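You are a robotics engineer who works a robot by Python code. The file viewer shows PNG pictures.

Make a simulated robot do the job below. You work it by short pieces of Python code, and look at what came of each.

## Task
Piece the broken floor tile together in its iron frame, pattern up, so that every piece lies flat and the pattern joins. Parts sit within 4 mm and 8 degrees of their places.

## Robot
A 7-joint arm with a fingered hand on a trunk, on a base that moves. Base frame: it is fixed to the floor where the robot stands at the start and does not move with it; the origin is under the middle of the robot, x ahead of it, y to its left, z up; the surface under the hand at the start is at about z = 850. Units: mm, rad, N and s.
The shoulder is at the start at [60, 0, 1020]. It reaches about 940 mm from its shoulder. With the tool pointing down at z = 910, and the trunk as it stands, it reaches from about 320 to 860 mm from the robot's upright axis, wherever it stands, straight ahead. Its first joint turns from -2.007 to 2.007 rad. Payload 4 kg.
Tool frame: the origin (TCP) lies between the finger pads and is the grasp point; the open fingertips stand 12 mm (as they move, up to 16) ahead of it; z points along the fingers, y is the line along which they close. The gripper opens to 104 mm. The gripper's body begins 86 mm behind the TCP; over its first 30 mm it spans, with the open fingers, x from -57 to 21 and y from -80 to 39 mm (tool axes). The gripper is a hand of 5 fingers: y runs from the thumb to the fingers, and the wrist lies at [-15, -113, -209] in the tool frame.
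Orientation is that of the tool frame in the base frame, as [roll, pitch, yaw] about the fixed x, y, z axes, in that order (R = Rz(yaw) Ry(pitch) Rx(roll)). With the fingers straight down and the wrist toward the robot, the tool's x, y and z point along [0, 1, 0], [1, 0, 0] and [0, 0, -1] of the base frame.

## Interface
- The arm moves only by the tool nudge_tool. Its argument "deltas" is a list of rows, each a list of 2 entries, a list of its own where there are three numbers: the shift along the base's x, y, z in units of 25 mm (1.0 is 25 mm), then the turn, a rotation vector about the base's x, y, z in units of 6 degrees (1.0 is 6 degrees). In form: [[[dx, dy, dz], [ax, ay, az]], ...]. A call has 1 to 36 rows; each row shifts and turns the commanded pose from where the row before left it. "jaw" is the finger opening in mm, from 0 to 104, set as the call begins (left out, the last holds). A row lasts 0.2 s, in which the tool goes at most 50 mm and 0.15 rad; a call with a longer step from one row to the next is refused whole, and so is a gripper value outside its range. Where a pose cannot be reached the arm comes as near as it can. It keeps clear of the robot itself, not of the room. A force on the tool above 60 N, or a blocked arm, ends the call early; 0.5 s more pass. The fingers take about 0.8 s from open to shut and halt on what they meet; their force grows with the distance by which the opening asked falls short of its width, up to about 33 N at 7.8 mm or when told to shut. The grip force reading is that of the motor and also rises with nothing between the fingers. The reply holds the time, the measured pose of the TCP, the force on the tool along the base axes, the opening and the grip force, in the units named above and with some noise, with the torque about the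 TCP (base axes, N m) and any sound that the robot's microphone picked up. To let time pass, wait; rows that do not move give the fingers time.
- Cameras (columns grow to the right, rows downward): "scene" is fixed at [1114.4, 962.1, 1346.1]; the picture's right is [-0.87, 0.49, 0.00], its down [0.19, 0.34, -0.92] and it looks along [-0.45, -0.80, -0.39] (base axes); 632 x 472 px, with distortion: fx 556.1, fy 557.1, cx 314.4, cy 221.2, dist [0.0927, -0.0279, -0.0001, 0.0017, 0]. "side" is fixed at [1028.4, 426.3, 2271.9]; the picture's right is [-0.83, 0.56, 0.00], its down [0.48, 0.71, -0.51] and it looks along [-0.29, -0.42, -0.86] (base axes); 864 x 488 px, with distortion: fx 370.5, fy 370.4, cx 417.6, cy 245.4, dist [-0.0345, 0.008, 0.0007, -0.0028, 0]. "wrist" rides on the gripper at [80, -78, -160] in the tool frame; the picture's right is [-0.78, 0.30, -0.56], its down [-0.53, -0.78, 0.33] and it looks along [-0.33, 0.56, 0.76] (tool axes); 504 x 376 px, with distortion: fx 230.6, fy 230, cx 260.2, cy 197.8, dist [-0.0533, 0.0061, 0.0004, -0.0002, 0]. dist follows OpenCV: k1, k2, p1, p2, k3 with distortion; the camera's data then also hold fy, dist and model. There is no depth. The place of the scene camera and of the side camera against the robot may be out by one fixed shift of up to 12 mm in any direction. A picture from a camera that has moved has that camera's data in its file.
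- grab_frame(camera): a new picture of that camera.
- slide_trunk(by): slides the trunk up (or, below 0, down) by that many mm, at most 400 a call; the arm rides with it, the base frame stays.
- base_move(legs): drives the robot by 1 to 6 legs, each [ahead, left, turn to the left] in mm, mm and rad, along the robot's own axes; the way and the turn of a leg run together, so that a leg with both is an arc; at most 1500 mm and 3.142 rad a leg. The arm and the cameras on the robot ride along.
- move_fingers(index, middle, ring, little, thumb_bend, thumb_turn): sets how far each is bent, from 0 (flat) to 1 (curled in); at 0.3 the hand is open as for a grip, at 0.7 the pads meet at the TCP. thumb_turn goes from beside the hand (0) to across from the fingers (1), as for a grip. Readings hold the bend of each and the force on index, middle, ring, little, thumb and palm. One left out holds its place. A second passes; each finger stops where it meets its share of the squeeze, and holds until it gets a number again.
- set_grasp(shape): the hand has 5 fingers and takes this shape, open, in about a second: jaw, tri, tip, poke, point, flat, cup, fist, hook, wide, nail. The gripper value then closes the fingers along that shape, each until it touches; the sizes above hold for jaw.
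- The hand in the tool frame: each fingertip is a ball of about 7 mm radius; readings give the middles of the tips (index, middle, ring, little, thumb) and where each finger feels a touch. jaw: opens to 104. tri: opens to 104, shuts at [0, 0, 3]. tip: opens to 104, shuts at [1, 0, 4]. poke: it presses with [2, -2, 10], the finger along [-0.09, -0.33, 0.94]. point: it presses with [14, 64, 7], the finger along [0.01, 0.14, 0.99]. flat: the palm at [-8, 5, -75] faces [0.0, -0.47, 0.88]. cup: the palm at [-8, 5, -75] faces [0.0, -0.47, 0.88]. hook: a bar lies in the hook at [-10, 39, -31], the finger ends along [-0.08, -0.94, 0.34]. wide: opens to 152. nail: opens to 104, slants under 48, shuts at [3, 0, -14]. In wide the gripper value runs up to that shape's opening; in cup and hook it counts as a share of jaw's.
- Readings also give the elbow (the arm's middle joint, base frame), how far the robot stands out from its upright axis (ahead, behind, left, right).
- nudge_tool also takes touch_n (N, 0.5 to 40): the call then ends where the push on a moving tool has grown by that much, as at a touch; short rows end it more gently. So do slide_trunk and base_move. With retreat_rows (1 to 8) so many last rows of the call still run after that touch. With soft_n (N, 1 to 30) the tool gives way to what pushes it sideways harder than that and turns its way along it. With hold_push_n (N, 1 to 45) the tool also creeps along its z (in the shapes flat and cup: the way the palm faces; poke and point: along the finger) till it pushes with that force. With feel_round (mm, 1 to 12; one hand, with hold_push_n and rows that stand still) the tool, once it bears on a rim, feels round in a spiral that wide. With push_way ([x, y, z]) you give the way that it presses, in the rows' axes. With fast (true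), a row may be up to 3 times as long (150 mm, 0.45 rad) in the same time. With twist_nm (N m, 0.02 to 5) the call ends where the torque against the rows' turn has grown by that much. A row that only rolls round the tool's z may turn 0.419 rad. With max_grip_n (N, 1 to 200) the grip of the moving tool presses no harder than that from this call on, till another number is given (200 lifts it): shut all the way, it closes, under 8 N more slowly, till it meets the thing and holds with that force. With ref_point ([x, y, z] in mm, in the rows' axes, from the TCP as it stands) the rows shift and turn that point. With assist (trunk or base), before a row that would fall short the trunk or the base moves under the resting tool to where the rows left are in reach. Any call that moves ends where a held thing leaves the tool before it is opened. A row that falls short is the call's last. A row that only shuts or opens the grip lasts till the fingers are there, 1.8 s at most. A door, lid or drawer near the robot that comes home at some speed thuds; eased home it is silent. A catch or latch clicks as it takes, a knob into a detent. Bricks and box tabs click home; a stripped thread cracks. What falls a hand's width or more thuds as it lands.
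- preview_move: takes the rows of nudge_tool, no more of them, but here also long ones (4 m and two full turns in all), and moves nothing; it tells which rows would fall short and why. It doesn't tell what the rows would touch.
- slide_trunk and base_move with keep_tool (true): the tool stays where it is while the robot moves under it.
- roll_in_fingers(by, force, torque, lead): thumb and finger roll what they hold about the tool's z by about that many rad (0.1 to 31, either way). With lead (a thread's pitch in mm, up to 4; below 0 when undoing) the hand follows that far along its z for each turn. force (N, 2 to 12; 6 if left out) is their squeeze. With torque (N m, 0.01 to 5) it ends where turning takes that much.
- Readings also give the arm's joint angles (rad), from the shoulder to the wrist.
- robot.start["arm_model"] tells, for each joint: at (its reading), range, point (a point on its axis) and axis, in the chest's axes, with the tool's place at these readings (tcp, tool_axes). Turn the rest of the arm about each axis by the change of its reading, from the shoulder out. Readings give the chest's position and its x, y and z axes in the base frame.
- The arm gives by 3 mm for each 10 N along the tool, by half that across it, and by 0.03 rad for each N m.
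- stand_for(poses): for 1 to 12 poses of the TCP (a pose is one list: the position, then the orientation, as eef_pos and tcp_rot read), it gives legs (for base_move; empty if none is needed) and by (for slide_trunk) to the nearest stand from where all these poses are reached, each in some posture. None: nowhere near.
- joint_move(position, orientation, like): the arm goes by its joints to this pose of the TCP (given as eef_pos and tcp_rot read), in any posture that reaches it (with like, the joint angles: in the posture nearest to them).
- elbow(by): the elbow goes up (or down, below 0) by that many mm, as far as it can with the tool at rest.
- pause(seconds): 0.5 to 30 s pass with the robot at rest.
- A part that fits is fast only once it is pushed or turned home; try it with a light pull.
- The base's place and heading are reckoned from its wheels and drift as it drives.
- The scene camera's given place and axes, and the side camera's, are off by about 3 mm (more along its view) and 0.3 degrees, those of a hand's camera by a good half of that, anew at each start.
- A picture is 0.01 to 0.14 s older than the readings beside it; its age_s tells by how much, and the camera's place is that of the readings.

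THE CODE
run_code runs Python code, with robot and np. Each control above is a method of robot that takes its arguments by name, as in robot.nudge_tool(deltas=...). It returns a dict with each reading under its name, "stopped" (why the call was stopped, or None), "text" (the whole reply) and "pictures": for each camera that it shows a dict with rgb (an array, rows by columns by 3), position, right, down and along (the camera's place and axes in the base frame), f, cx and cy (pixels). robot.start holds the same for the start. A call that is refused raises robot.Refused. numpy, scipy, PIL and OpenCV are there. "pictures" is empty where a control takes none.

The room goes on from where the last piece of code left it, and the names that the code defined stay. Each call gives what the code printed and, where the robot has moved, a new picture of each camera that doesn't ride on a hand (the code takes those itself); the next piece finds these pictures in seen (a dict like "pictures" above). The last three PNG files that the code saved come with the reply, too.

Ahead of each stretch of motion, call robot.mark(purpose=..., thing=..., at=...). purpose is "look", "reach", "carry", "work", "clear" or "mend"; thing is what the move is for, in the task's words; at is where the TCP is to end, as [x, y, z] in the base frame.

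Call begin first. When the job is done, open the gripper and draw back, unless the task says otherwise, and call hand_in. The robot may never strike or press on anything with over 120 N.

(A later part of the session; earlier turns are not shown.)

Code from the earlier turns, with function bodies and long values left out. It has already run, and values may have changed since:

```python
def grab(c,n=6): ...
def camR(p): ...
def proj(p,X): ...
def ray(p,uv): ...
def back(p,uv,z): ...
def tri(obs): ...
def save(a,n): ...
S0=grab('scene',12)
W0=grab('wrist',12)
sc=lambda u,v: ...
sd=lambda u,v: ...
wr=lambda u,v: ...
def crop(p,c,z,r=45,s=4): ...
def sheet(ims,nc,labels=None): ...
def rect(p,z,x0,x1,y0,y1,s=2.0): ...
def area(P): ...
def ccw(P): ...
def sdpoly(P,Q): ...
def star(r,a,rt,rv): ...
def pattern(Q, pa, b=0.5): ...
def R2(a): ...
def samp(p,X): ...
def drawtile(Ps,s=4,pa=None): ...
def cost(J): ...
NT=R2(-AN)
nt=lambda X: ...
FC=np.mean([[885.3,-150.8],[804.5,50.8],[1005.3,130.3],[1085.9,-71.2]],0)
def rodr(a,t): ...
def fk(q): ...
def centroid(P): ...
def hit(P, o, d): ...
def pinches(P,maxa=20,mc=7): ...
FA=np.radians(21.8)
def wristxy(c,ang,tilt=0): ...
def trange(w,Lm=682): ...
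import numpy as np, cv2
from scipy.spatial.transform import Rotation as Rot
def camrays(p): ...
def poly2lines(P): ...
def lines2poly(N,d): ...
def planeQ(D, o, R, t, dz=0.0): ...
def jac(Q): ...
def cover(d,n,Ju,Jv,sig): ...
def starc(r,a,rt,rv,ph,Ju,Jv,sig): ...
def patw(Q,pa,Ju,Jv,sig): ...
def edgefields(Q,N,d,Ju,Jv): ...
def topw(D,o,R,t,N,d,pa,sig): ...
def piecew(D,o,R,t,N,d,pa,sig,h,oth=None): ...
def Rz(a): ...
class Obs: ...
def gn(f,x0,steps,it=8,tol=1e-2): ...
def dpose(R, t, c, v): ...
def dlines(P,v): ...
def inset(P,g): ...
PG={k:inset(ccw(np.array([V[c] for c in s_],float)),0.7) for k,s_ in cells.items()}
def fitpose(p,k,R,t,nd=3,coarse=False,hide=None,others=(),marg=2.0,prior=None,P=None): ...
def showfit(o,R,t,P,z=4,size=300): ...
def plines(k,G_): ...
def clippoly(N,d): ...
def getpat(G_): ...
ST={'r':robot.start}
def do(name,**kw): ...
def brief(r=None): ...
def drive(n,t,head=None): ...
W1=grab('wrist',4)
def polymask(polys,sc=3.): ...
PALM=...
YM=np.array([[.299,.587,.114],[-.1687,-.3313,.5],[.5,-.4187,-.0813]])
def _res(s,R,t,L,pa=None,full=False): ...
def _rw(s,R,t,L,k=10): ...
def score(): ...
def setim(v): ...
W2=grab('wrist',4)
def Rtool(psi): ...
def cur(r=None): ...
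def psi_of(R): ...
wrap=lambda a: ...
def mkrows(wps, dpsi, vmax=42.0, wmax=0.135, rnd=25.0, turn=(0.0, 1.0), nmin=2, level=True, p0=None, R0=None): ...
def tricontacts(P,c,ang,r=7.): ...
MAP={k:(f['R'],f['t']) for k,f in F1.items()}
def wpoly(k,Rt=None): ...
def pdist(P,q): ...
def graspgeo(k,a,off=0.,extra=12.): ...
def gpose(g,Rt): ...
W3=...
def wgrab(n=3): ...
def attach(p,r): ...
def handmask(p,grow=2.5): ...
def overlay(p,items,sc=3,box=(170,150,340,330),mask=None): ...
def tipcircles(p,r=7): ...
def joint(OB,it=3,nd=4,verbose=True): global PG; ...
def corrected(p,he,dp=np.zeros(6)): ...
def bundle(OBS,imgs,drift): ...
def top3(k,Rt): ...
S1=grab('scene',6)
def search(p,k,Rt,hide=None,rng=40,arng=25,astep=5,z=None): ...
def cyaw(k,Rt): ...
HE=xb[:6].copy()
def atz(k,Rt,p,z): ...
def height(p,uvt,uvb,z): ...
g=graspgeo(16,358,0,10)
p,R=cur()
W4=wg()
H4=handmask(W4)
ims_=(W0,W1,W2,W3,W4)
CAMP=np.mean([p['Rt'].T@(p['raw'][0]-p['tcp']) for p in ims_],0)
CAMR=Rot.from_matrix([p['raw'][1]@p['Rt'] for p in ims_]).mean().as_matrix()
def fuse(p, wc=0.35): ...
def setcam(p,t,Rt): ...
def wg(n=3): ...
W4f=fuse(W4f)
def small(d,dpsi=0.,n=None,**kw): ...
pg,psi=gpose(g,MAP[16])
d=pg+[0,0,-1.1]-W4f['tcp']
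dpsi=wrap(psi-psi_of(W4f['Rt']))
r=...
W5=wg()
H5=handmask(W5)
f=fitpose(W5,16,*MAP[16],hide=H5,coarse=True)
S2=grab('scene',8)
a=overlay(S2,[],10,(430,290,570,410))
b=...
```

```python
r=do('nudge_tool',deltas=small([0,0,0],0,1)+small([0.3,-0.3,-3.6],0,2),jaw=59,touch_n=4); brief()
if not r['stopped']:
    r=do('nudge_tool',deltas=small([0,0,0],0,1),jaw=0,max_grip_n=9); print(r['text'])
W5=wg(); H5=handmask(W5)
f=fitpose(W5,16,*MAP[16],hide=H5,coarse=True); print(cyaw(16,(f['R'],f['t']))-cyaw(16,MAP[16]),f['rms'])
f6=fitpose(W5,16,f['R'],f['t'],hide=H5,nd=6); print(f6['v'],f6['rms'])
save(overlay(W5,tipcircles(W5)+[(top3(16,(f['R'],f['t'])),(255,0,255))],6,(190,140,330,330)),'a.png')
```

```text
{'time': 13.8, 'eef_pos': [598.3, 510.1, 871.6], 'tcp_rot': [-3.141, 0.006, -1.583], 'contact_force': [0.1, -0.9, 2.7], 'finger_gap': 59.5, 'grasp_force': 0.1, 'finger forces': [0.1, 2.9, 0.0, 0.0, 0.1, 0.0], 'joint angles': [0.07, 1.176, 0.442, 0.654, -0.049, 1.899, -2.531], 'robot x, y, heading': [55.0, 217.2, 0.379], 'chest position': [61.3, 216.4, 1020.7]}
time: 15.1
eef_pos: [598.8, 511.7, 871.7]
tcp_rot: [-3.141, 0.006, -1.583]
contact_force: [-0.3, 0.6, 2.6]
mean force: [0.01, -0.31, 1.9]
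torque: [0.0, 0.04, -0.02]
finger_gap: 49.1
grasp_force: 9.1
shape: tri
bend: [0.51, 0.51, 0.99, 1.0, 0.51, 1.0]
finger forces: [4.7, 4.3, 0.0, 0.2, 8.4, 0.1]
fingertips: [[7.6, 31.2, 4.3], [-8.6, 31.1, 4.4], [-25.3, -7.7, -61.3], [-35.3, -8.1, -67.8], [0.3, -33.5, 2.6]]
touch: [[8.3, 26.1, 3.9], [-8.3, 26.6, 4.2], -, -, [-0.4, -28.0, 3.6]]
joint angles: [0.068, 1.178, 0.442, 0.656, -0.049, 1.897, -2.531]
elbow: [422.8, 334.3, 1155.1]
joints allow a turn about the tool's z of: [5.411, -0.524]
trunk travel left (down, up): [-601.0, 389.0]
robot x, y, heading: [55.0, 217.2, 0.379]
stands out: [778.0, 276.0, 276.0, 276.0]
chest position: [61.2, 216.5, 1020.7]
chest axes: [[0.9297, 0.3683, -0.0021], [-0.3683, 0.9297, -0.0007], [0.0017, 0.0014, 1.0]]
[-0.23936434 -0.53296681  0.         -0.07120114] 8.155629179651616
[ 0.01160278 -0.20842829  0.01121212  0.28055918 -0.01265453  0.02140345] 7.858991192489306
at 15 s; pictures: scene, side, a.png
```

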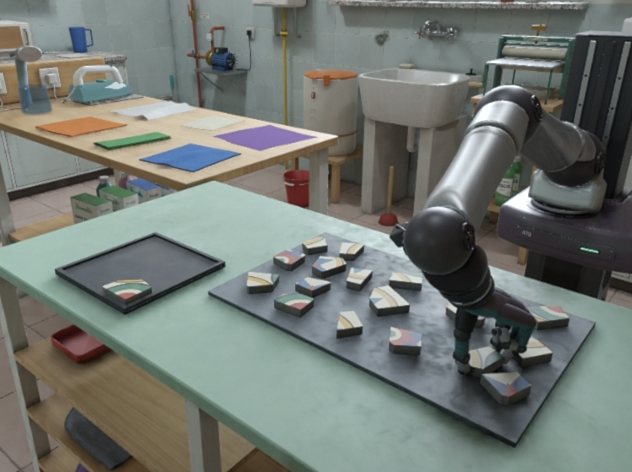

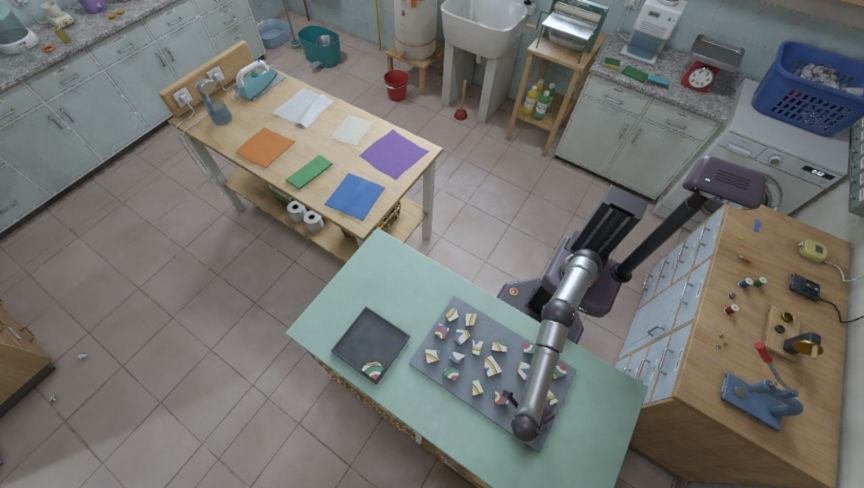

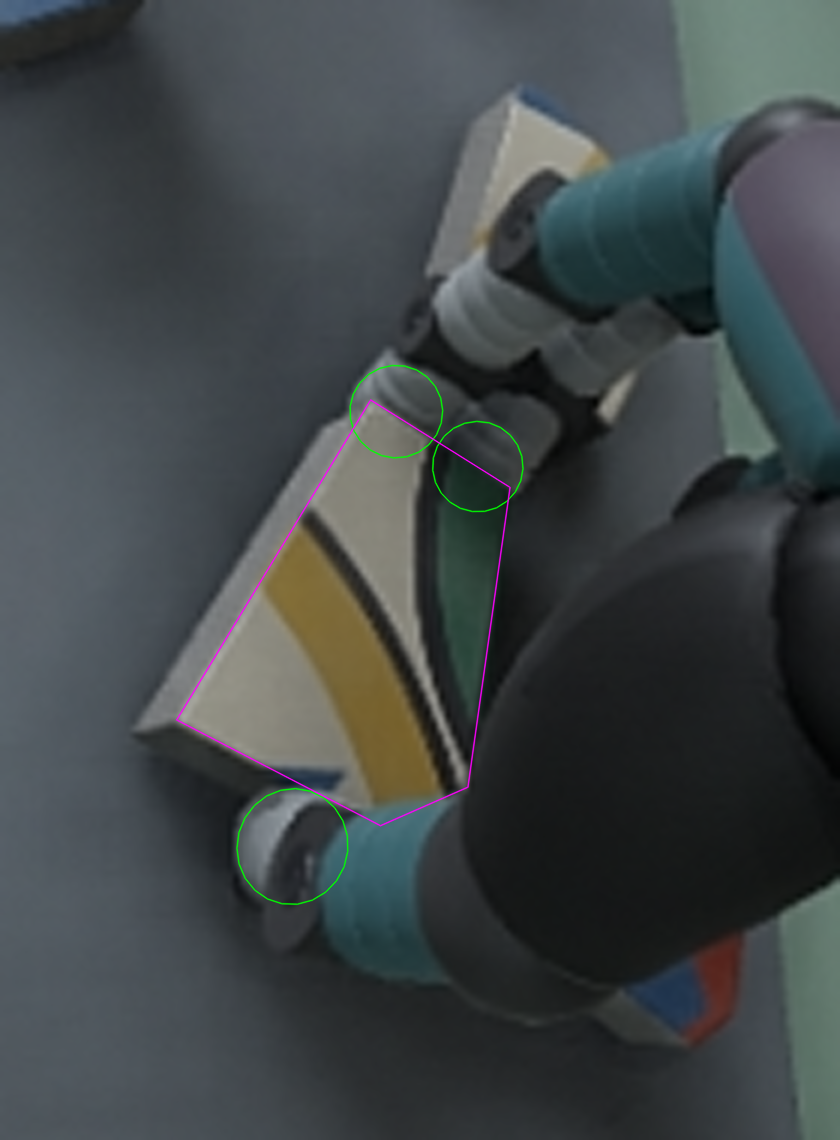

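```python
def inhand(p,Rt): return p['Rt'].T@Rt[0], p['Rt'].T@(Rt[1]-p['tcp'])
def outhand(p,ih): return p['Rt']@ih[0], p['Rt']@ih[1]+p['tcp']
IH=inhand(W5,(f['R'],f['t'])); IH0=IH
# frame from piece 0 (far view)
T0=MAP[0]; print(cyaw(0,T0), T0[1], FC)
FR=(Rz(FA),np.r_[FC+[-2,0],870.])
pt,psit=gpose(g,FR); print(pt,np.degrees(psit),nt(pt))
robot.mark(purpose='carry',thing='tile piece 16 (far edge)',at=pt.tolist())
p,R=cur(); base_now=NT@np.array(ST['r']['chest position'][:2]); print(base_now)
mid=np.r_[NT.T@(NT@pt[:2]+[-35,base_now[1]+245]),950]
dpsi=-((psi_of(R)-psit)%(2*np.pi)); print(np.degrees(dpsi))
rows=mkrows([p+[0,0,45],mid],dpsi,turn=(0.12,1),vmax=30); pv=robot.preview_move(deltas=rows)['text']; print(len(rows),pv)
if pv.startswith('every'):
    r=do('nudge_tool',deltas=rows); brief(); print(r['fingertips'],r.get('touch'))
    W6=wg(); H6=handmask(W6); f=fitpose(W6,16,*outhand(W6,IH),hide=H6,nd=6,prior=[3,3,.1,3,.1,.1]); print(f['v'],f['rms'])
    save(cv2.resize(W6['rgb'],None,fx=3,fy=3,interpolation=cv2.INTER_CUBIC),'a.png')
```

```text
[988.85008473  82.38384825 872.6         21.53383829] [944.87306543  -9.88275849 872.6       ] [945.25  -10.225]
[1027.98022023  -27.40410622  870.        ] 379.8 [ 945. -406.]
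[136.91308633 178.52870019]
-159.50057729269278
24 every row is in reach
fingertips at the last pose, as now bent (base frame): [[866.0, 371.0, 944.0], [872.0, 356.0, 944.0], [841.0, 327.0, 1009.0], [844.0, 316.0, 1015.0], [807.0, 342.0, 945.0]]
{'time': 20.6, 'eef_pos': [839.9, 353.8, 947.2], 'tcp_rot': [-3.141, 0.0, 1.917], 'contact_force': [0.4, -0.9, -0.5], 'finger_gap': 49.3, 'grasp_force': 9.0, 'finger forces': [4.3, 4.0, 0.0, 0.0, 8.4, 0.1], 'joint angles': [0.243, 0.93, -0.08, 0.845, 0.304, 0.75, -0.394], 'robot x, y, heading': [55.0, 217.2, 0.379], 'chest position': [61.6, 215.9, 1020.7]}
[[9.0, 30.6, 4.3], [-8.6, 31.1, 4.4], [-24.7, -3.6, -66.6], [-36.7, -6.0, -71.4], [0.3, -33.5, 2.6]] [[8.9, 26.4, 3.9], [-8.2, 26.6, 4.7], None, None, [0.4, -27.6, 3.0]]
[ 2.28190858 -1.07839817  0.01490515 -3.65123419 -0.0061063  -0.04399878] 14.959251957930721
at 21 s; pictures: scene, side, a.png
```

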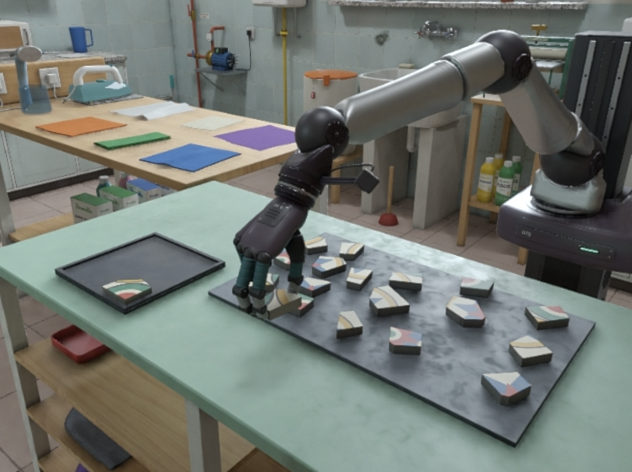

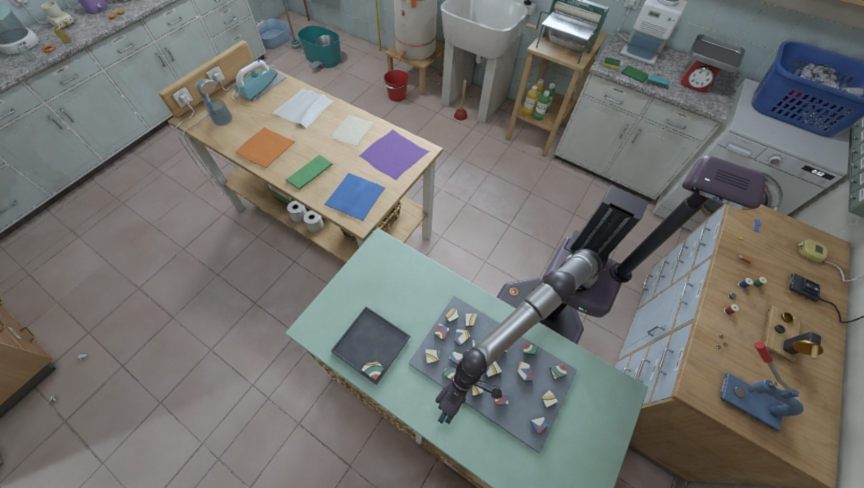

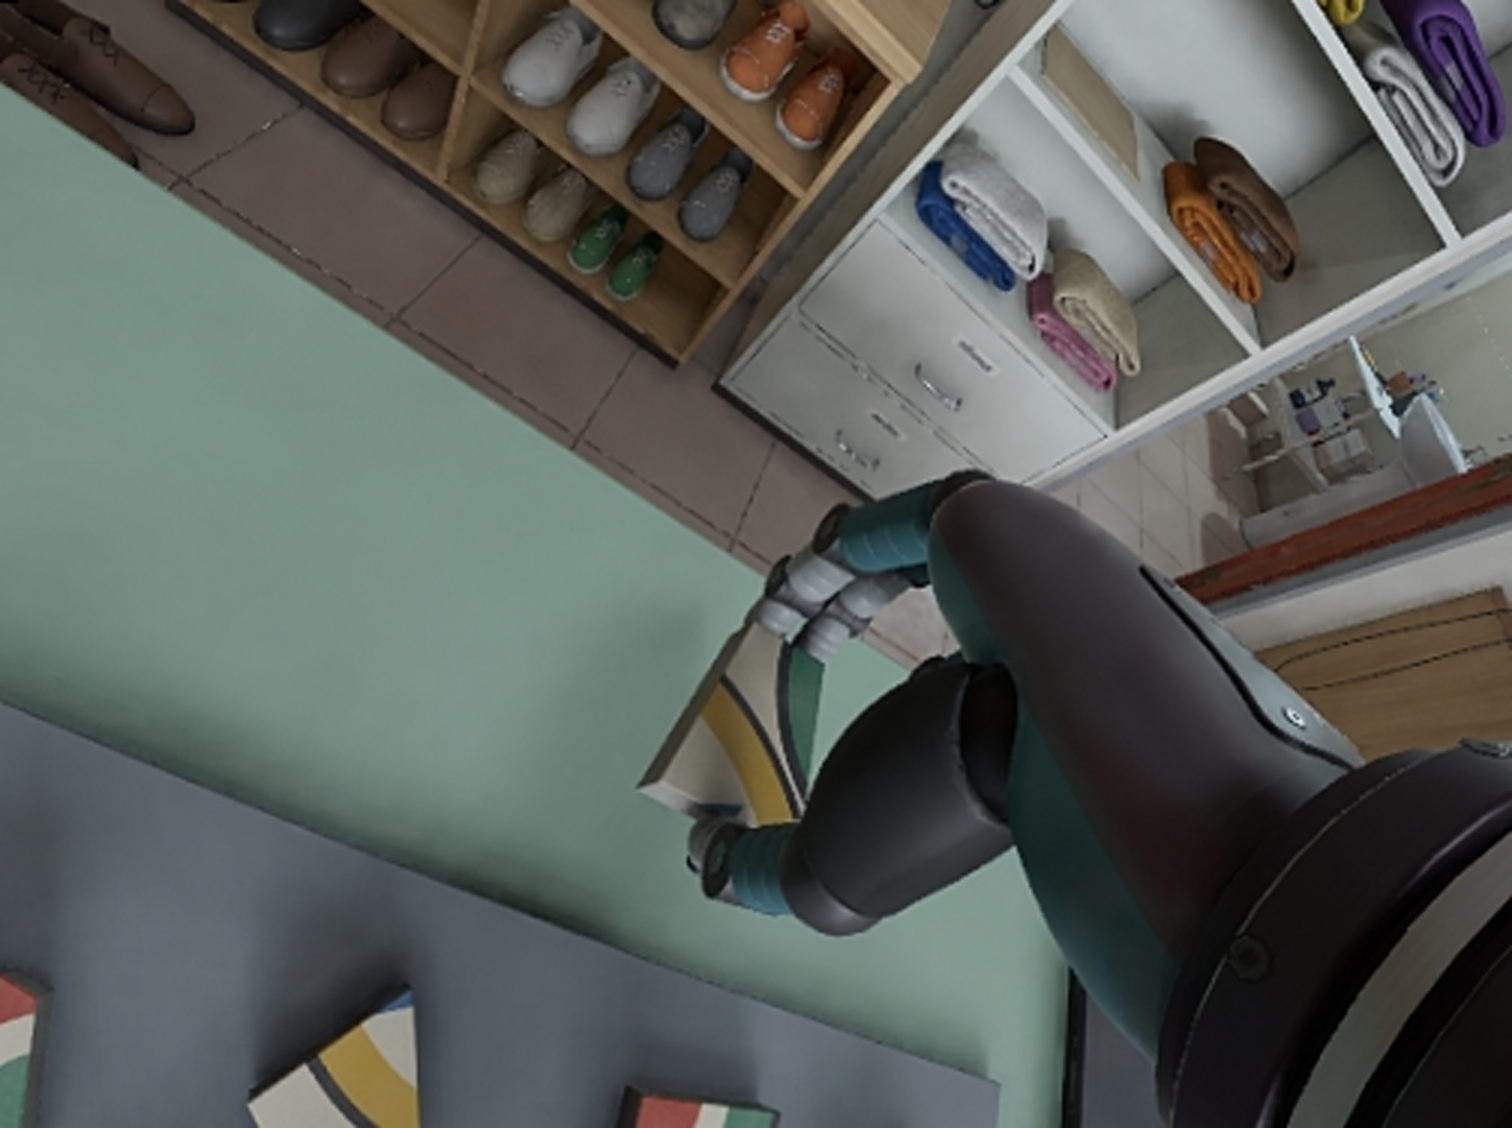

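```python
r=drive(136,-245); brief(); print(NT@np.array(r['chest position'][:2]))
W7=wg(); H7=handmask(W7)
def _rw(s,R,t,L,k=10):
    if not hasattr(s,'I0'): s.I0=s.I.copy()
    M=s.res(R,t,L,full=True); ym=M@YM[0]; y0=s.I0@YM[0]; yi=s.I@YM[0]
    e=edgefields(*(lambda Q:(Q,L[0],L[1],*jac(Q)))(planeQ(s.D,s.o,R,t)[0])).max(-1)
    gm=np.hypot(*np.gradient(cv2.GaussianBlur(ym,(0,0),.8))); gi=np.hypot(*np.gradient(cv2.GaussianBlur(y0,(0,0),.8)))
    w=(s.m&(e<-1.0))*(ym/150)**2/(1+(gm/4)**2+(gi/4)**2)
    if w.sum()>15:
        lr=np.log(np.maximum(y0,5)/np.maximum(ym,5)); sg=4.0
        den=cv2.GaussianBlur(w,(0,0),sg); mean=(w*lr).sum()/w.sum(); den2=cv2.GaussianBlur(w,(0,0),3*sg)+1e-6
        wide=(cv2.GaussianBlur(w*lr,(0,0),3*sg)+1e-6*mean)/den2
        sh=np.exp((cv2.GaussianBlur(w*lr,(0,0),sg)+0.004*wide)/(den+0.004)); s.I=s.I0/sh[...,None]
        M=s.res(R,t,L,full=True)
    r=np.sqrt(((M-s.I)[s.m]**2).mean(1)); s.wt=1/np.sqrt(1+(r/k)**2); s.rms=float(np.sqrt((r**2).mean()))
Obs.reweight=_rw
ims=[]
for p,Hm in ((W5,H5),(W6,H6),(W7,H7)):
    f=fitpose(p,16,*outhand(p,IH0),hide=Hm,nd=6,prior=[3,3,.1,3,.1,.1]); v=f['v']; print(np.round(p['Rt'].T@v[[0,1,3]],2),np.round(p['Rt'].T@v[[4,5,2]],3),round(f['rms'],1),np.round(np.sqrt(np.diag(np.linalg.inv(f['H']))),3)); ims.append(showfit(f['o'],f['R'],f['t'],PG[16],size=330))
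save(sheet(ims,3),'b.png')
save(cv2.resize(W7['rgb'],None,fx=3,fy=3,interpolation=cv2.INTER_CUBIC),'a.png')
```

```text
{'time': 23.3, 'eef_pos': [998.0, -58.4, 948.4], 'tcp_rot': [3.141, 0.002, 1.903], 'contact_force': [0.8, 1.0, 0.5], 'finger_gap': 49.1, 'grasp_force': 8.7, 'finger forces': [4.4, 4.6, 0.0, 0.0, 8.9, 0.0], 'joint angles': [0.243, 0.93, -0.079, 0.845, 0.304, 0.75, -0.396], 'robot x, y, heading': [214.2, -184.5, 0.364], 'chest position': [219.4, -184.8, 1019.5]}
[ 135.52248545 -252.82613777]
[ 0.41 -0.33 -0.81] [-0.007  0.012 -0.006] 6.3 [0.224 0.244 0.003 0.466 0.005 0.007]
[-1.28  1.2   2.52] [-0.029 -0.008 -0.015] 6.7 [0.398 0.151 0.006 0.617 0.006 0.015]
[-0.64  0.69  1.94] [-0.033 -0.028  0.005] 7.2 [0.315 0.117 0.004 0.488 0.005 0.012]
at 23 s; pictures: scene, side, b.png, a.png
```

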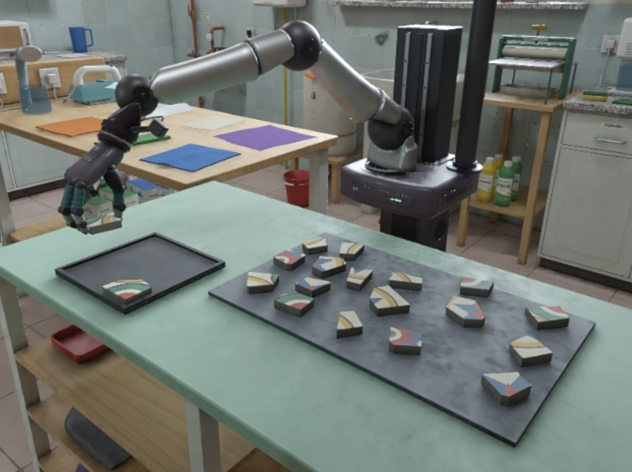

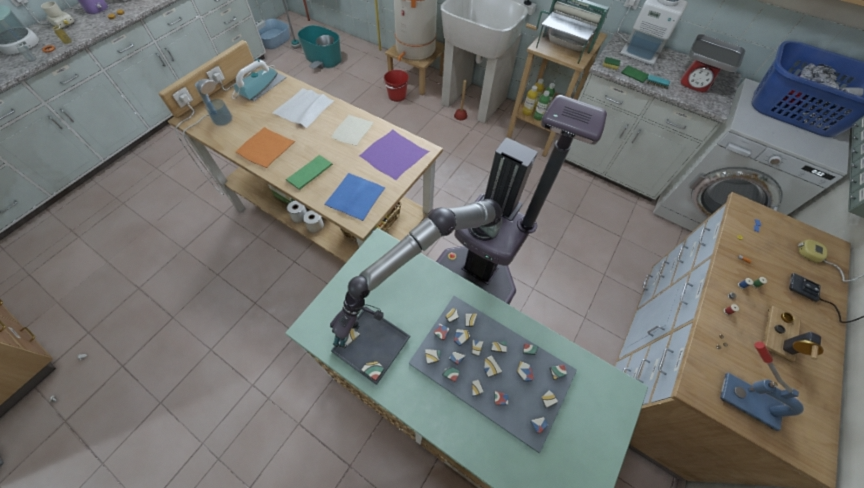

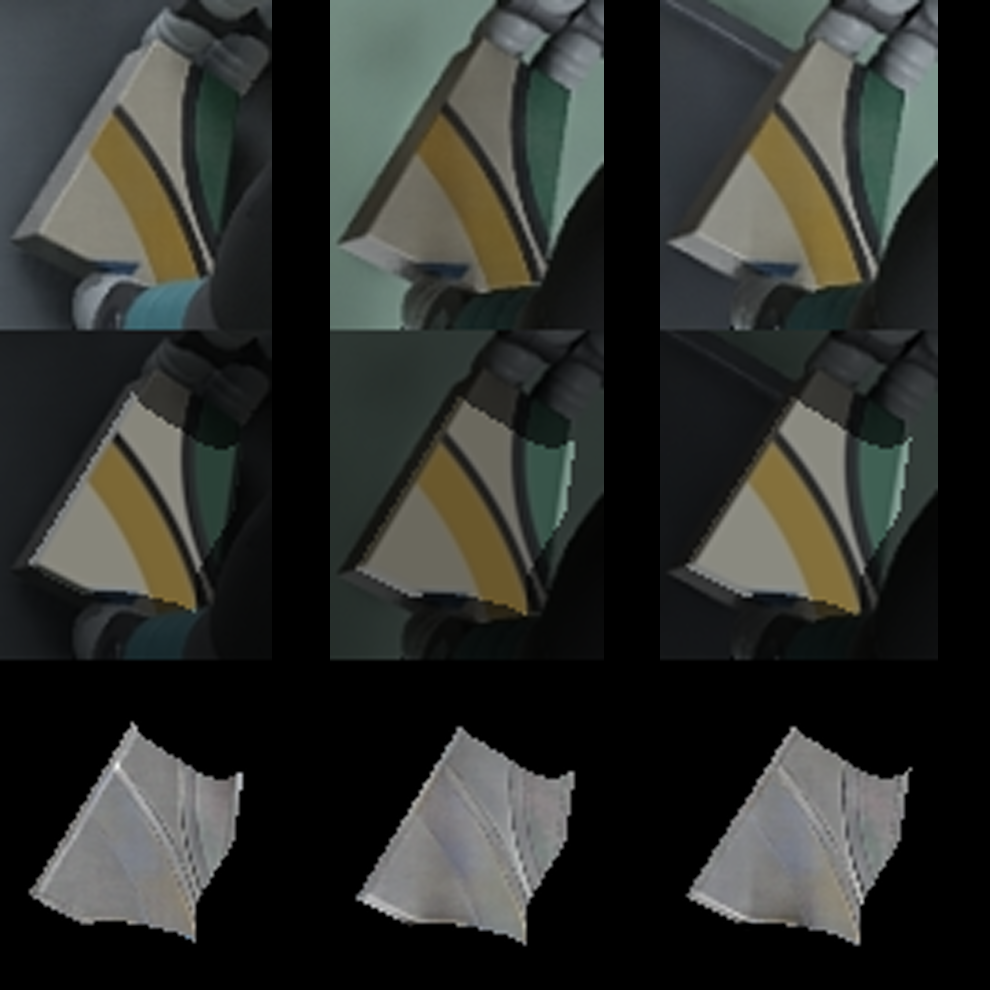

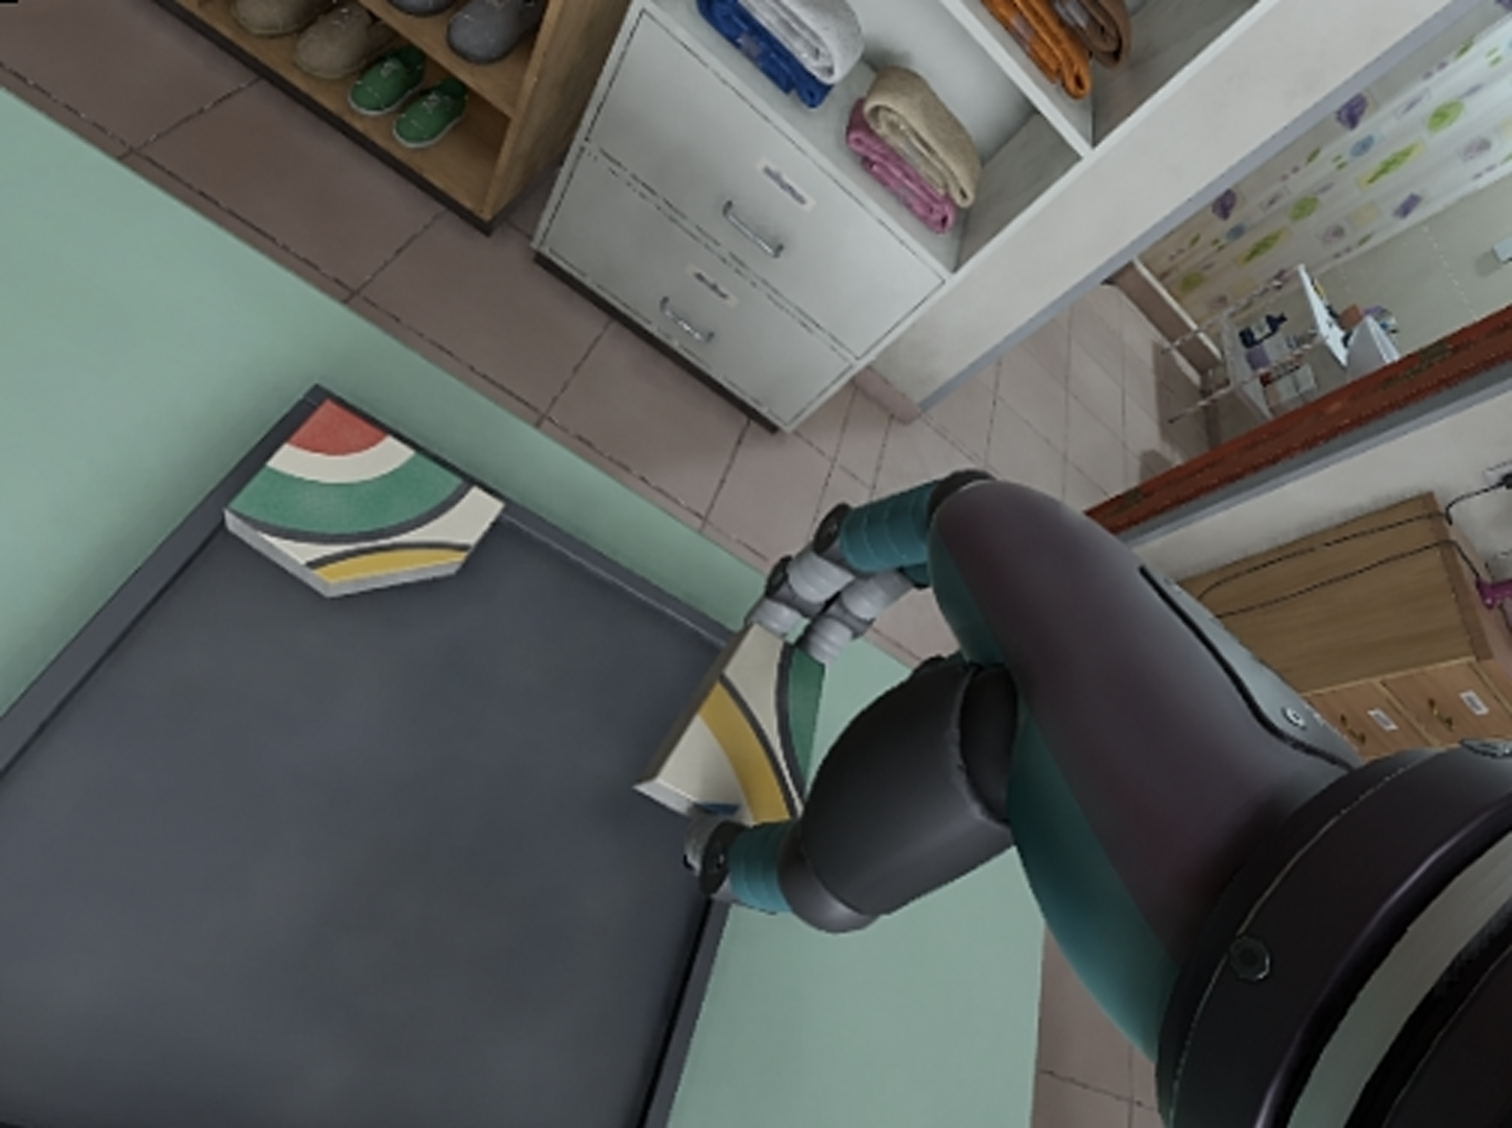

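```python
Rt,s=search(W7,0,MAP[0],H7,z=870,rng=20,arng=10); print(s)
f=fitpose(W7,0,*Rt,hide=H7,nd=4,coarse=True); print(cyaw(0,(f['R'],f['t'])),f['t'],f['rms']); P0=f
f6=fitpose(W7,0,f['R'],f['t'],hide=H7,nd=6); print(f6['v'],f6['rms'])
save(showfit(f['o'],f['R'],f['t'],PG[0],size=330),'b.png')
def rectT(p,FRm,dz,x0,x1,y0,y1,s=4):
    H=int(round((x1-x0)*s));W=int(round((y1-y0)*s))
    xs=x1-(np.arange(H)+.5)/s; ys=y1-(np.arange(W)+.5)/s
    X=np.stack([np.repeat(xs[:,None],W,1),np.repeat(ys[None],H,0),np.full((H,W),float(dz))],-1)@FRm[0].T+FRm[1]
    uv=proj(p,X).astype(np.float32); return cv2.remap(p['rgb'].astype(np.float32),uv[...,0],uv[...,1],cv2.INTER_CUBIC)
def gridT(a,x1,y1,s,vals=(-100,0,100)):
    a=np.ascontiguousarray(np.clip(a,0,255).astype(np.uint8))
    for v in vals:
        for u in range(0,a.shape[1],12): a[min(a.shape[0]-1,max(0,int((x1-v)*s))),u:u+2]=(255,0,255)
        for u in range(0,a.shape[0],12): a[u:u+2,min(a.shape[1]-1,max(0,int((y1-v)*s)))]=(255,0,255)
    return a
save(gridT(rectT(W7,(f['R'],f['t']),-7,-120,120,-120,120,5)*1.6,120,120,5),'a.png')
save(overlay(S1,[],10,(50,225,230,320))*1.5,'c.png')
```

```text
0.9846219727453716
[987.84471122  71.94813375 871.53339074  21.56332072] [943.91517495 -20.34108983 871.53339074] 7.5032334070299465
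[-0.27255155 -0.3203737   0.00150409  0.90551692 -0.00800935  0.00917417] 7.3333260402523415
at 23 s; pictures: b.png, a.png, c.png
```

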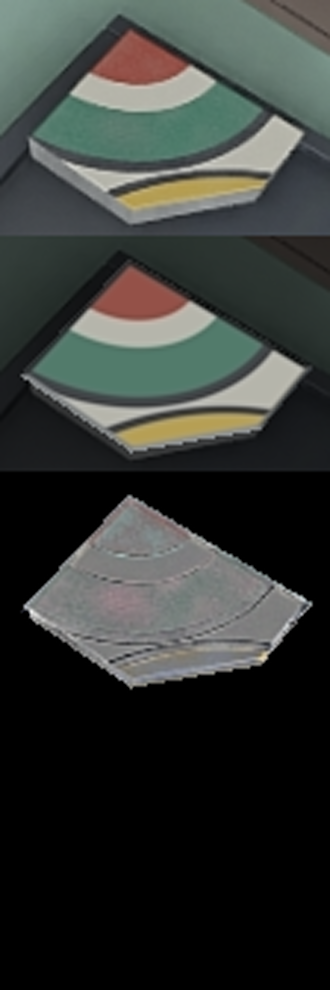

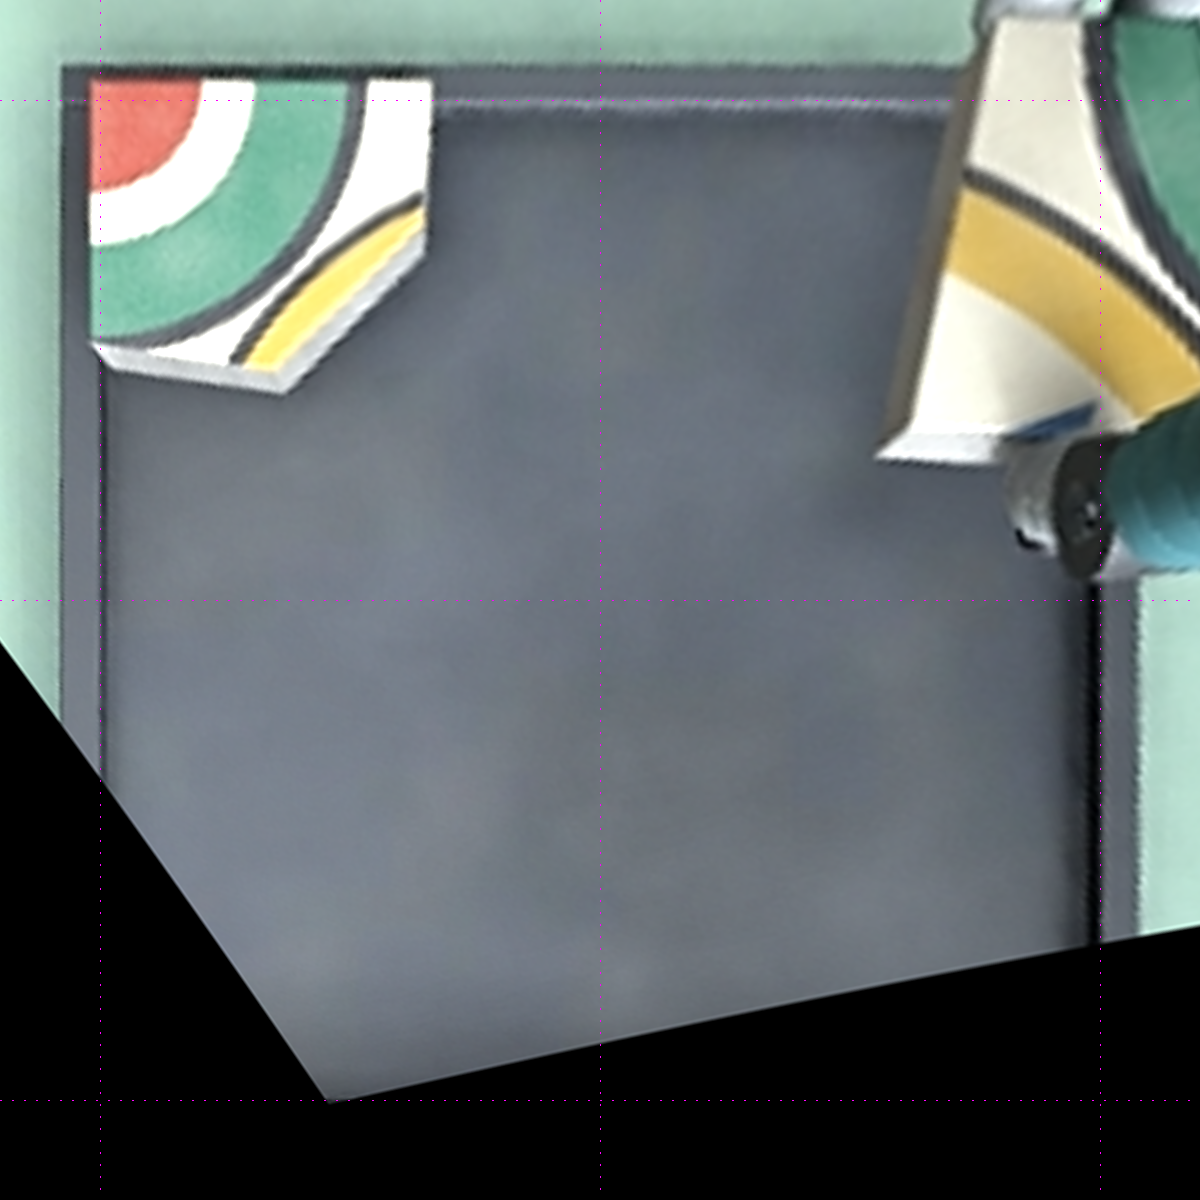

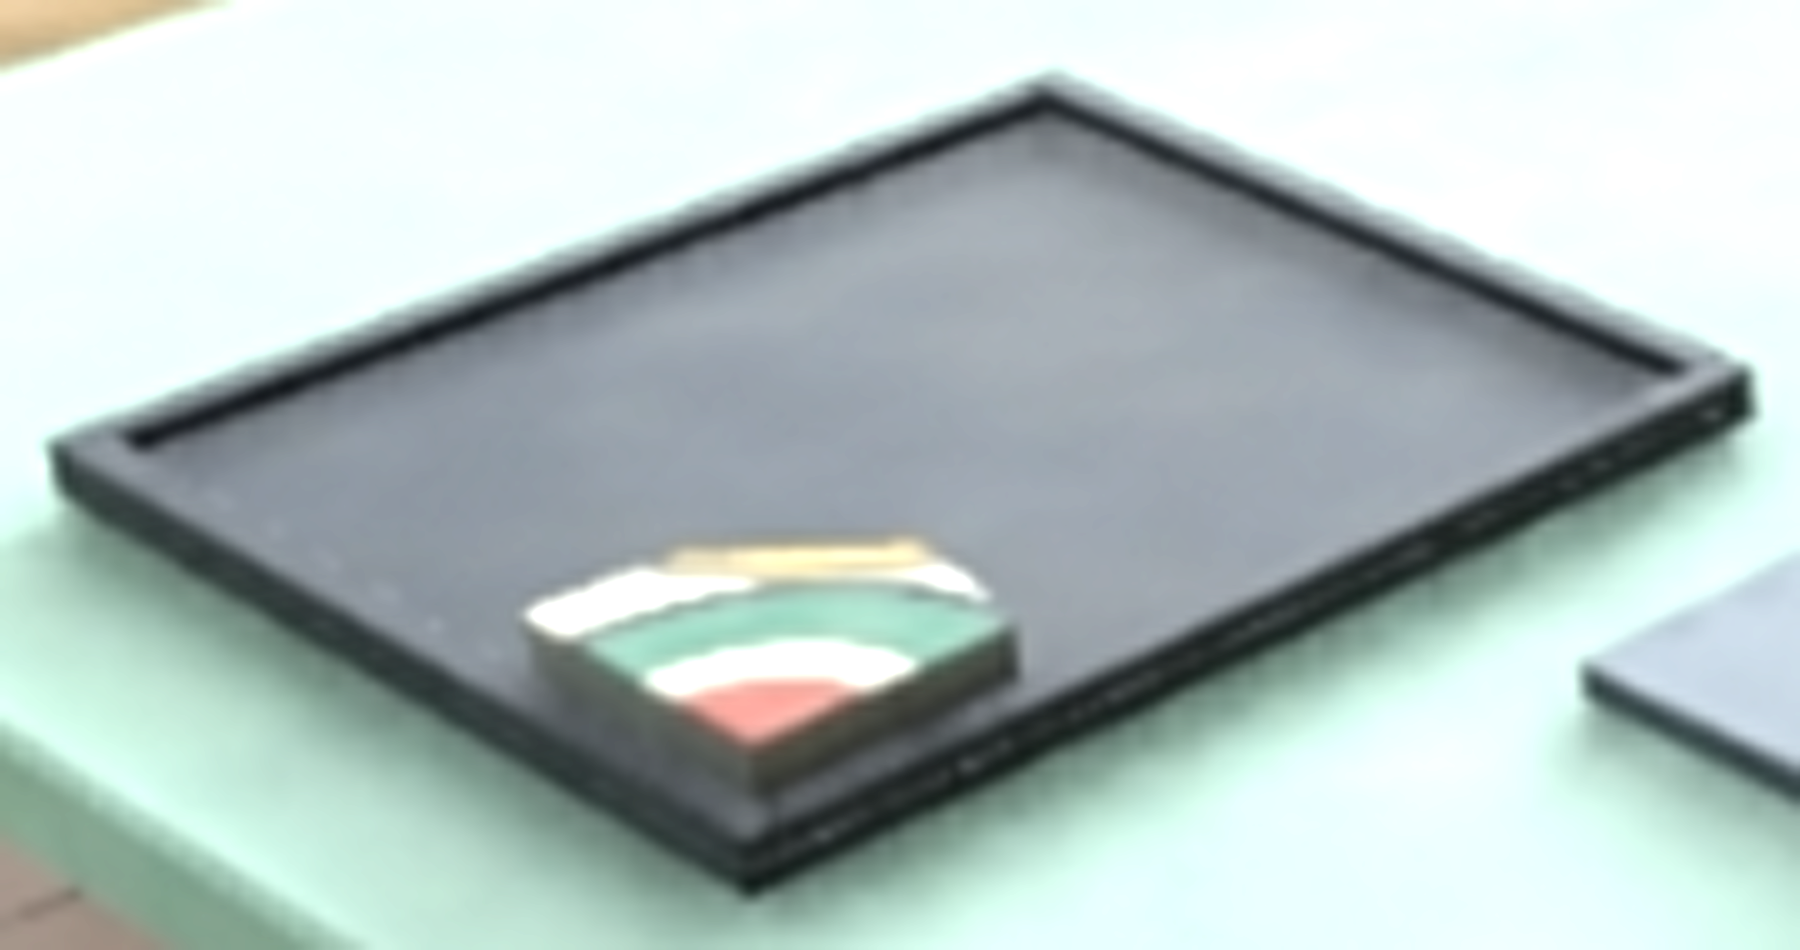

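```python
def circ(p,tp,r):
    X=p['tcp']+p['Rt']@np.array(tp,float); d=X-p['position']; d/=np.linalg.norm(d); a=np.cross(d,[0,0,1.]); a/=np.linalg.norm(a); b=np.cross(d,a)
    an=np.linspace(0,6.28,16); return proj(p,X+r*(np.cos(an)[:,None]*a+np.sin(an)[:,None]*b))
def hullmask(Q):
    m=np.zeros((376,504),np.uint8); cv2.fillConvexPoly(m,cv2.convexHull(np.round(np.array(Q)*8).astype(np.int32)),1,8,3); return m>0
THB=[(775,850),(800,805),(822,760),(860,712),(905,680),(1000,680),(1000,870),(850,945),(790,920)]
def heldmask(p,k,Rt):
    tp=p['tips']; ty=tp[4][1]
    m=polymask([PALM,THB])|hullmask(np.r_[circ(p,[0,ty,3],7.5),circ(p,[0,ty-5,-16],8.5),np.array([(790,822),(800,915)])/3])
    fing=hullmask(np.r_[circ(p,[8.5,tp[0][1],4],9),circ(p,[-9,tp[1][1],4],9),np.array([(845,490),(930,470),(930,585),(880,620)])/3])
    inside=hullmask(proj(p,np.c_[inset(PG[k],0.9),np.zeros(len(PG[k]))]@Rt[0].T+Rt[1]))
    return m|(fing&~inside)
ims=[];ov=[]; held=[]
for p in (W5,W6,W7):
    Rt=outhand(p,IH0); Hm=heldmask(p,16,Rt)
    f=fitpose(p,16,*Rt,hide=Hm,nd=3); v3=f['v']; print('3dof',np.round(p['Rt'].T@np.r_[v3[:2],0],2),round(v3[2],3),round(f['rms'],1))
    Hm=heldmask(p,16,(f['R'],f['t'])); held.append(dict(p=p,k=16,R=f['R'],t=f['t'],hide=Hm,nd=3,cam='h'))
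    f=fitpose(p,16,*Rt,hide=Hm,nd=6,prior=[3,3,.1,3,.05,.05]); v=f['v']; print(np.round(p['Rt'].T@v[[0,1,3]],2),np.round(p['Rt'].T@v[[4,5,2]],3),round(f['rms'],1),np.round(np.sqrt(np.diag(np.linalg.inv(f['H']))),3)); ims.append(showfit(f['o'],f['R'],f['t'],PG[16],size=330))
    ov.append(overlay(p,[(top3(16,outhand(p,IH0)),(255,0,255))],7,(205,190,290,305),Hm))
save(sheet(ims,3),'b.png'); save(np.concatenate(ov,1),'a.png')
```

```text
3dof [-0.08 -0.05  0.  ] 0.001 6.8
[ 0.55 -0.55 -1.2 ] [-0.002  0.016 -0.005] 6.6 [0.184 0.211 0.003 0.399 0.005 0.005]
3dof [-0.13 -0.08  0.  ] 0.009 9.9
[-0.74  0.46  1.19] [-0.001 -0.002 -0.007] 10.0 [0.291 0.121 0.004 0.461 0.005 0.01 ]
3dof [ 0.18 -0.3  -0.  ] -0.01 11.1
[-0.08  0.04  0.67] [-0.019 -0.017  0.005] 10.6 [0.209 0.094 0.003 0.335 0.004 0.007]
at 23 s; pictures: b.png, a.png
```

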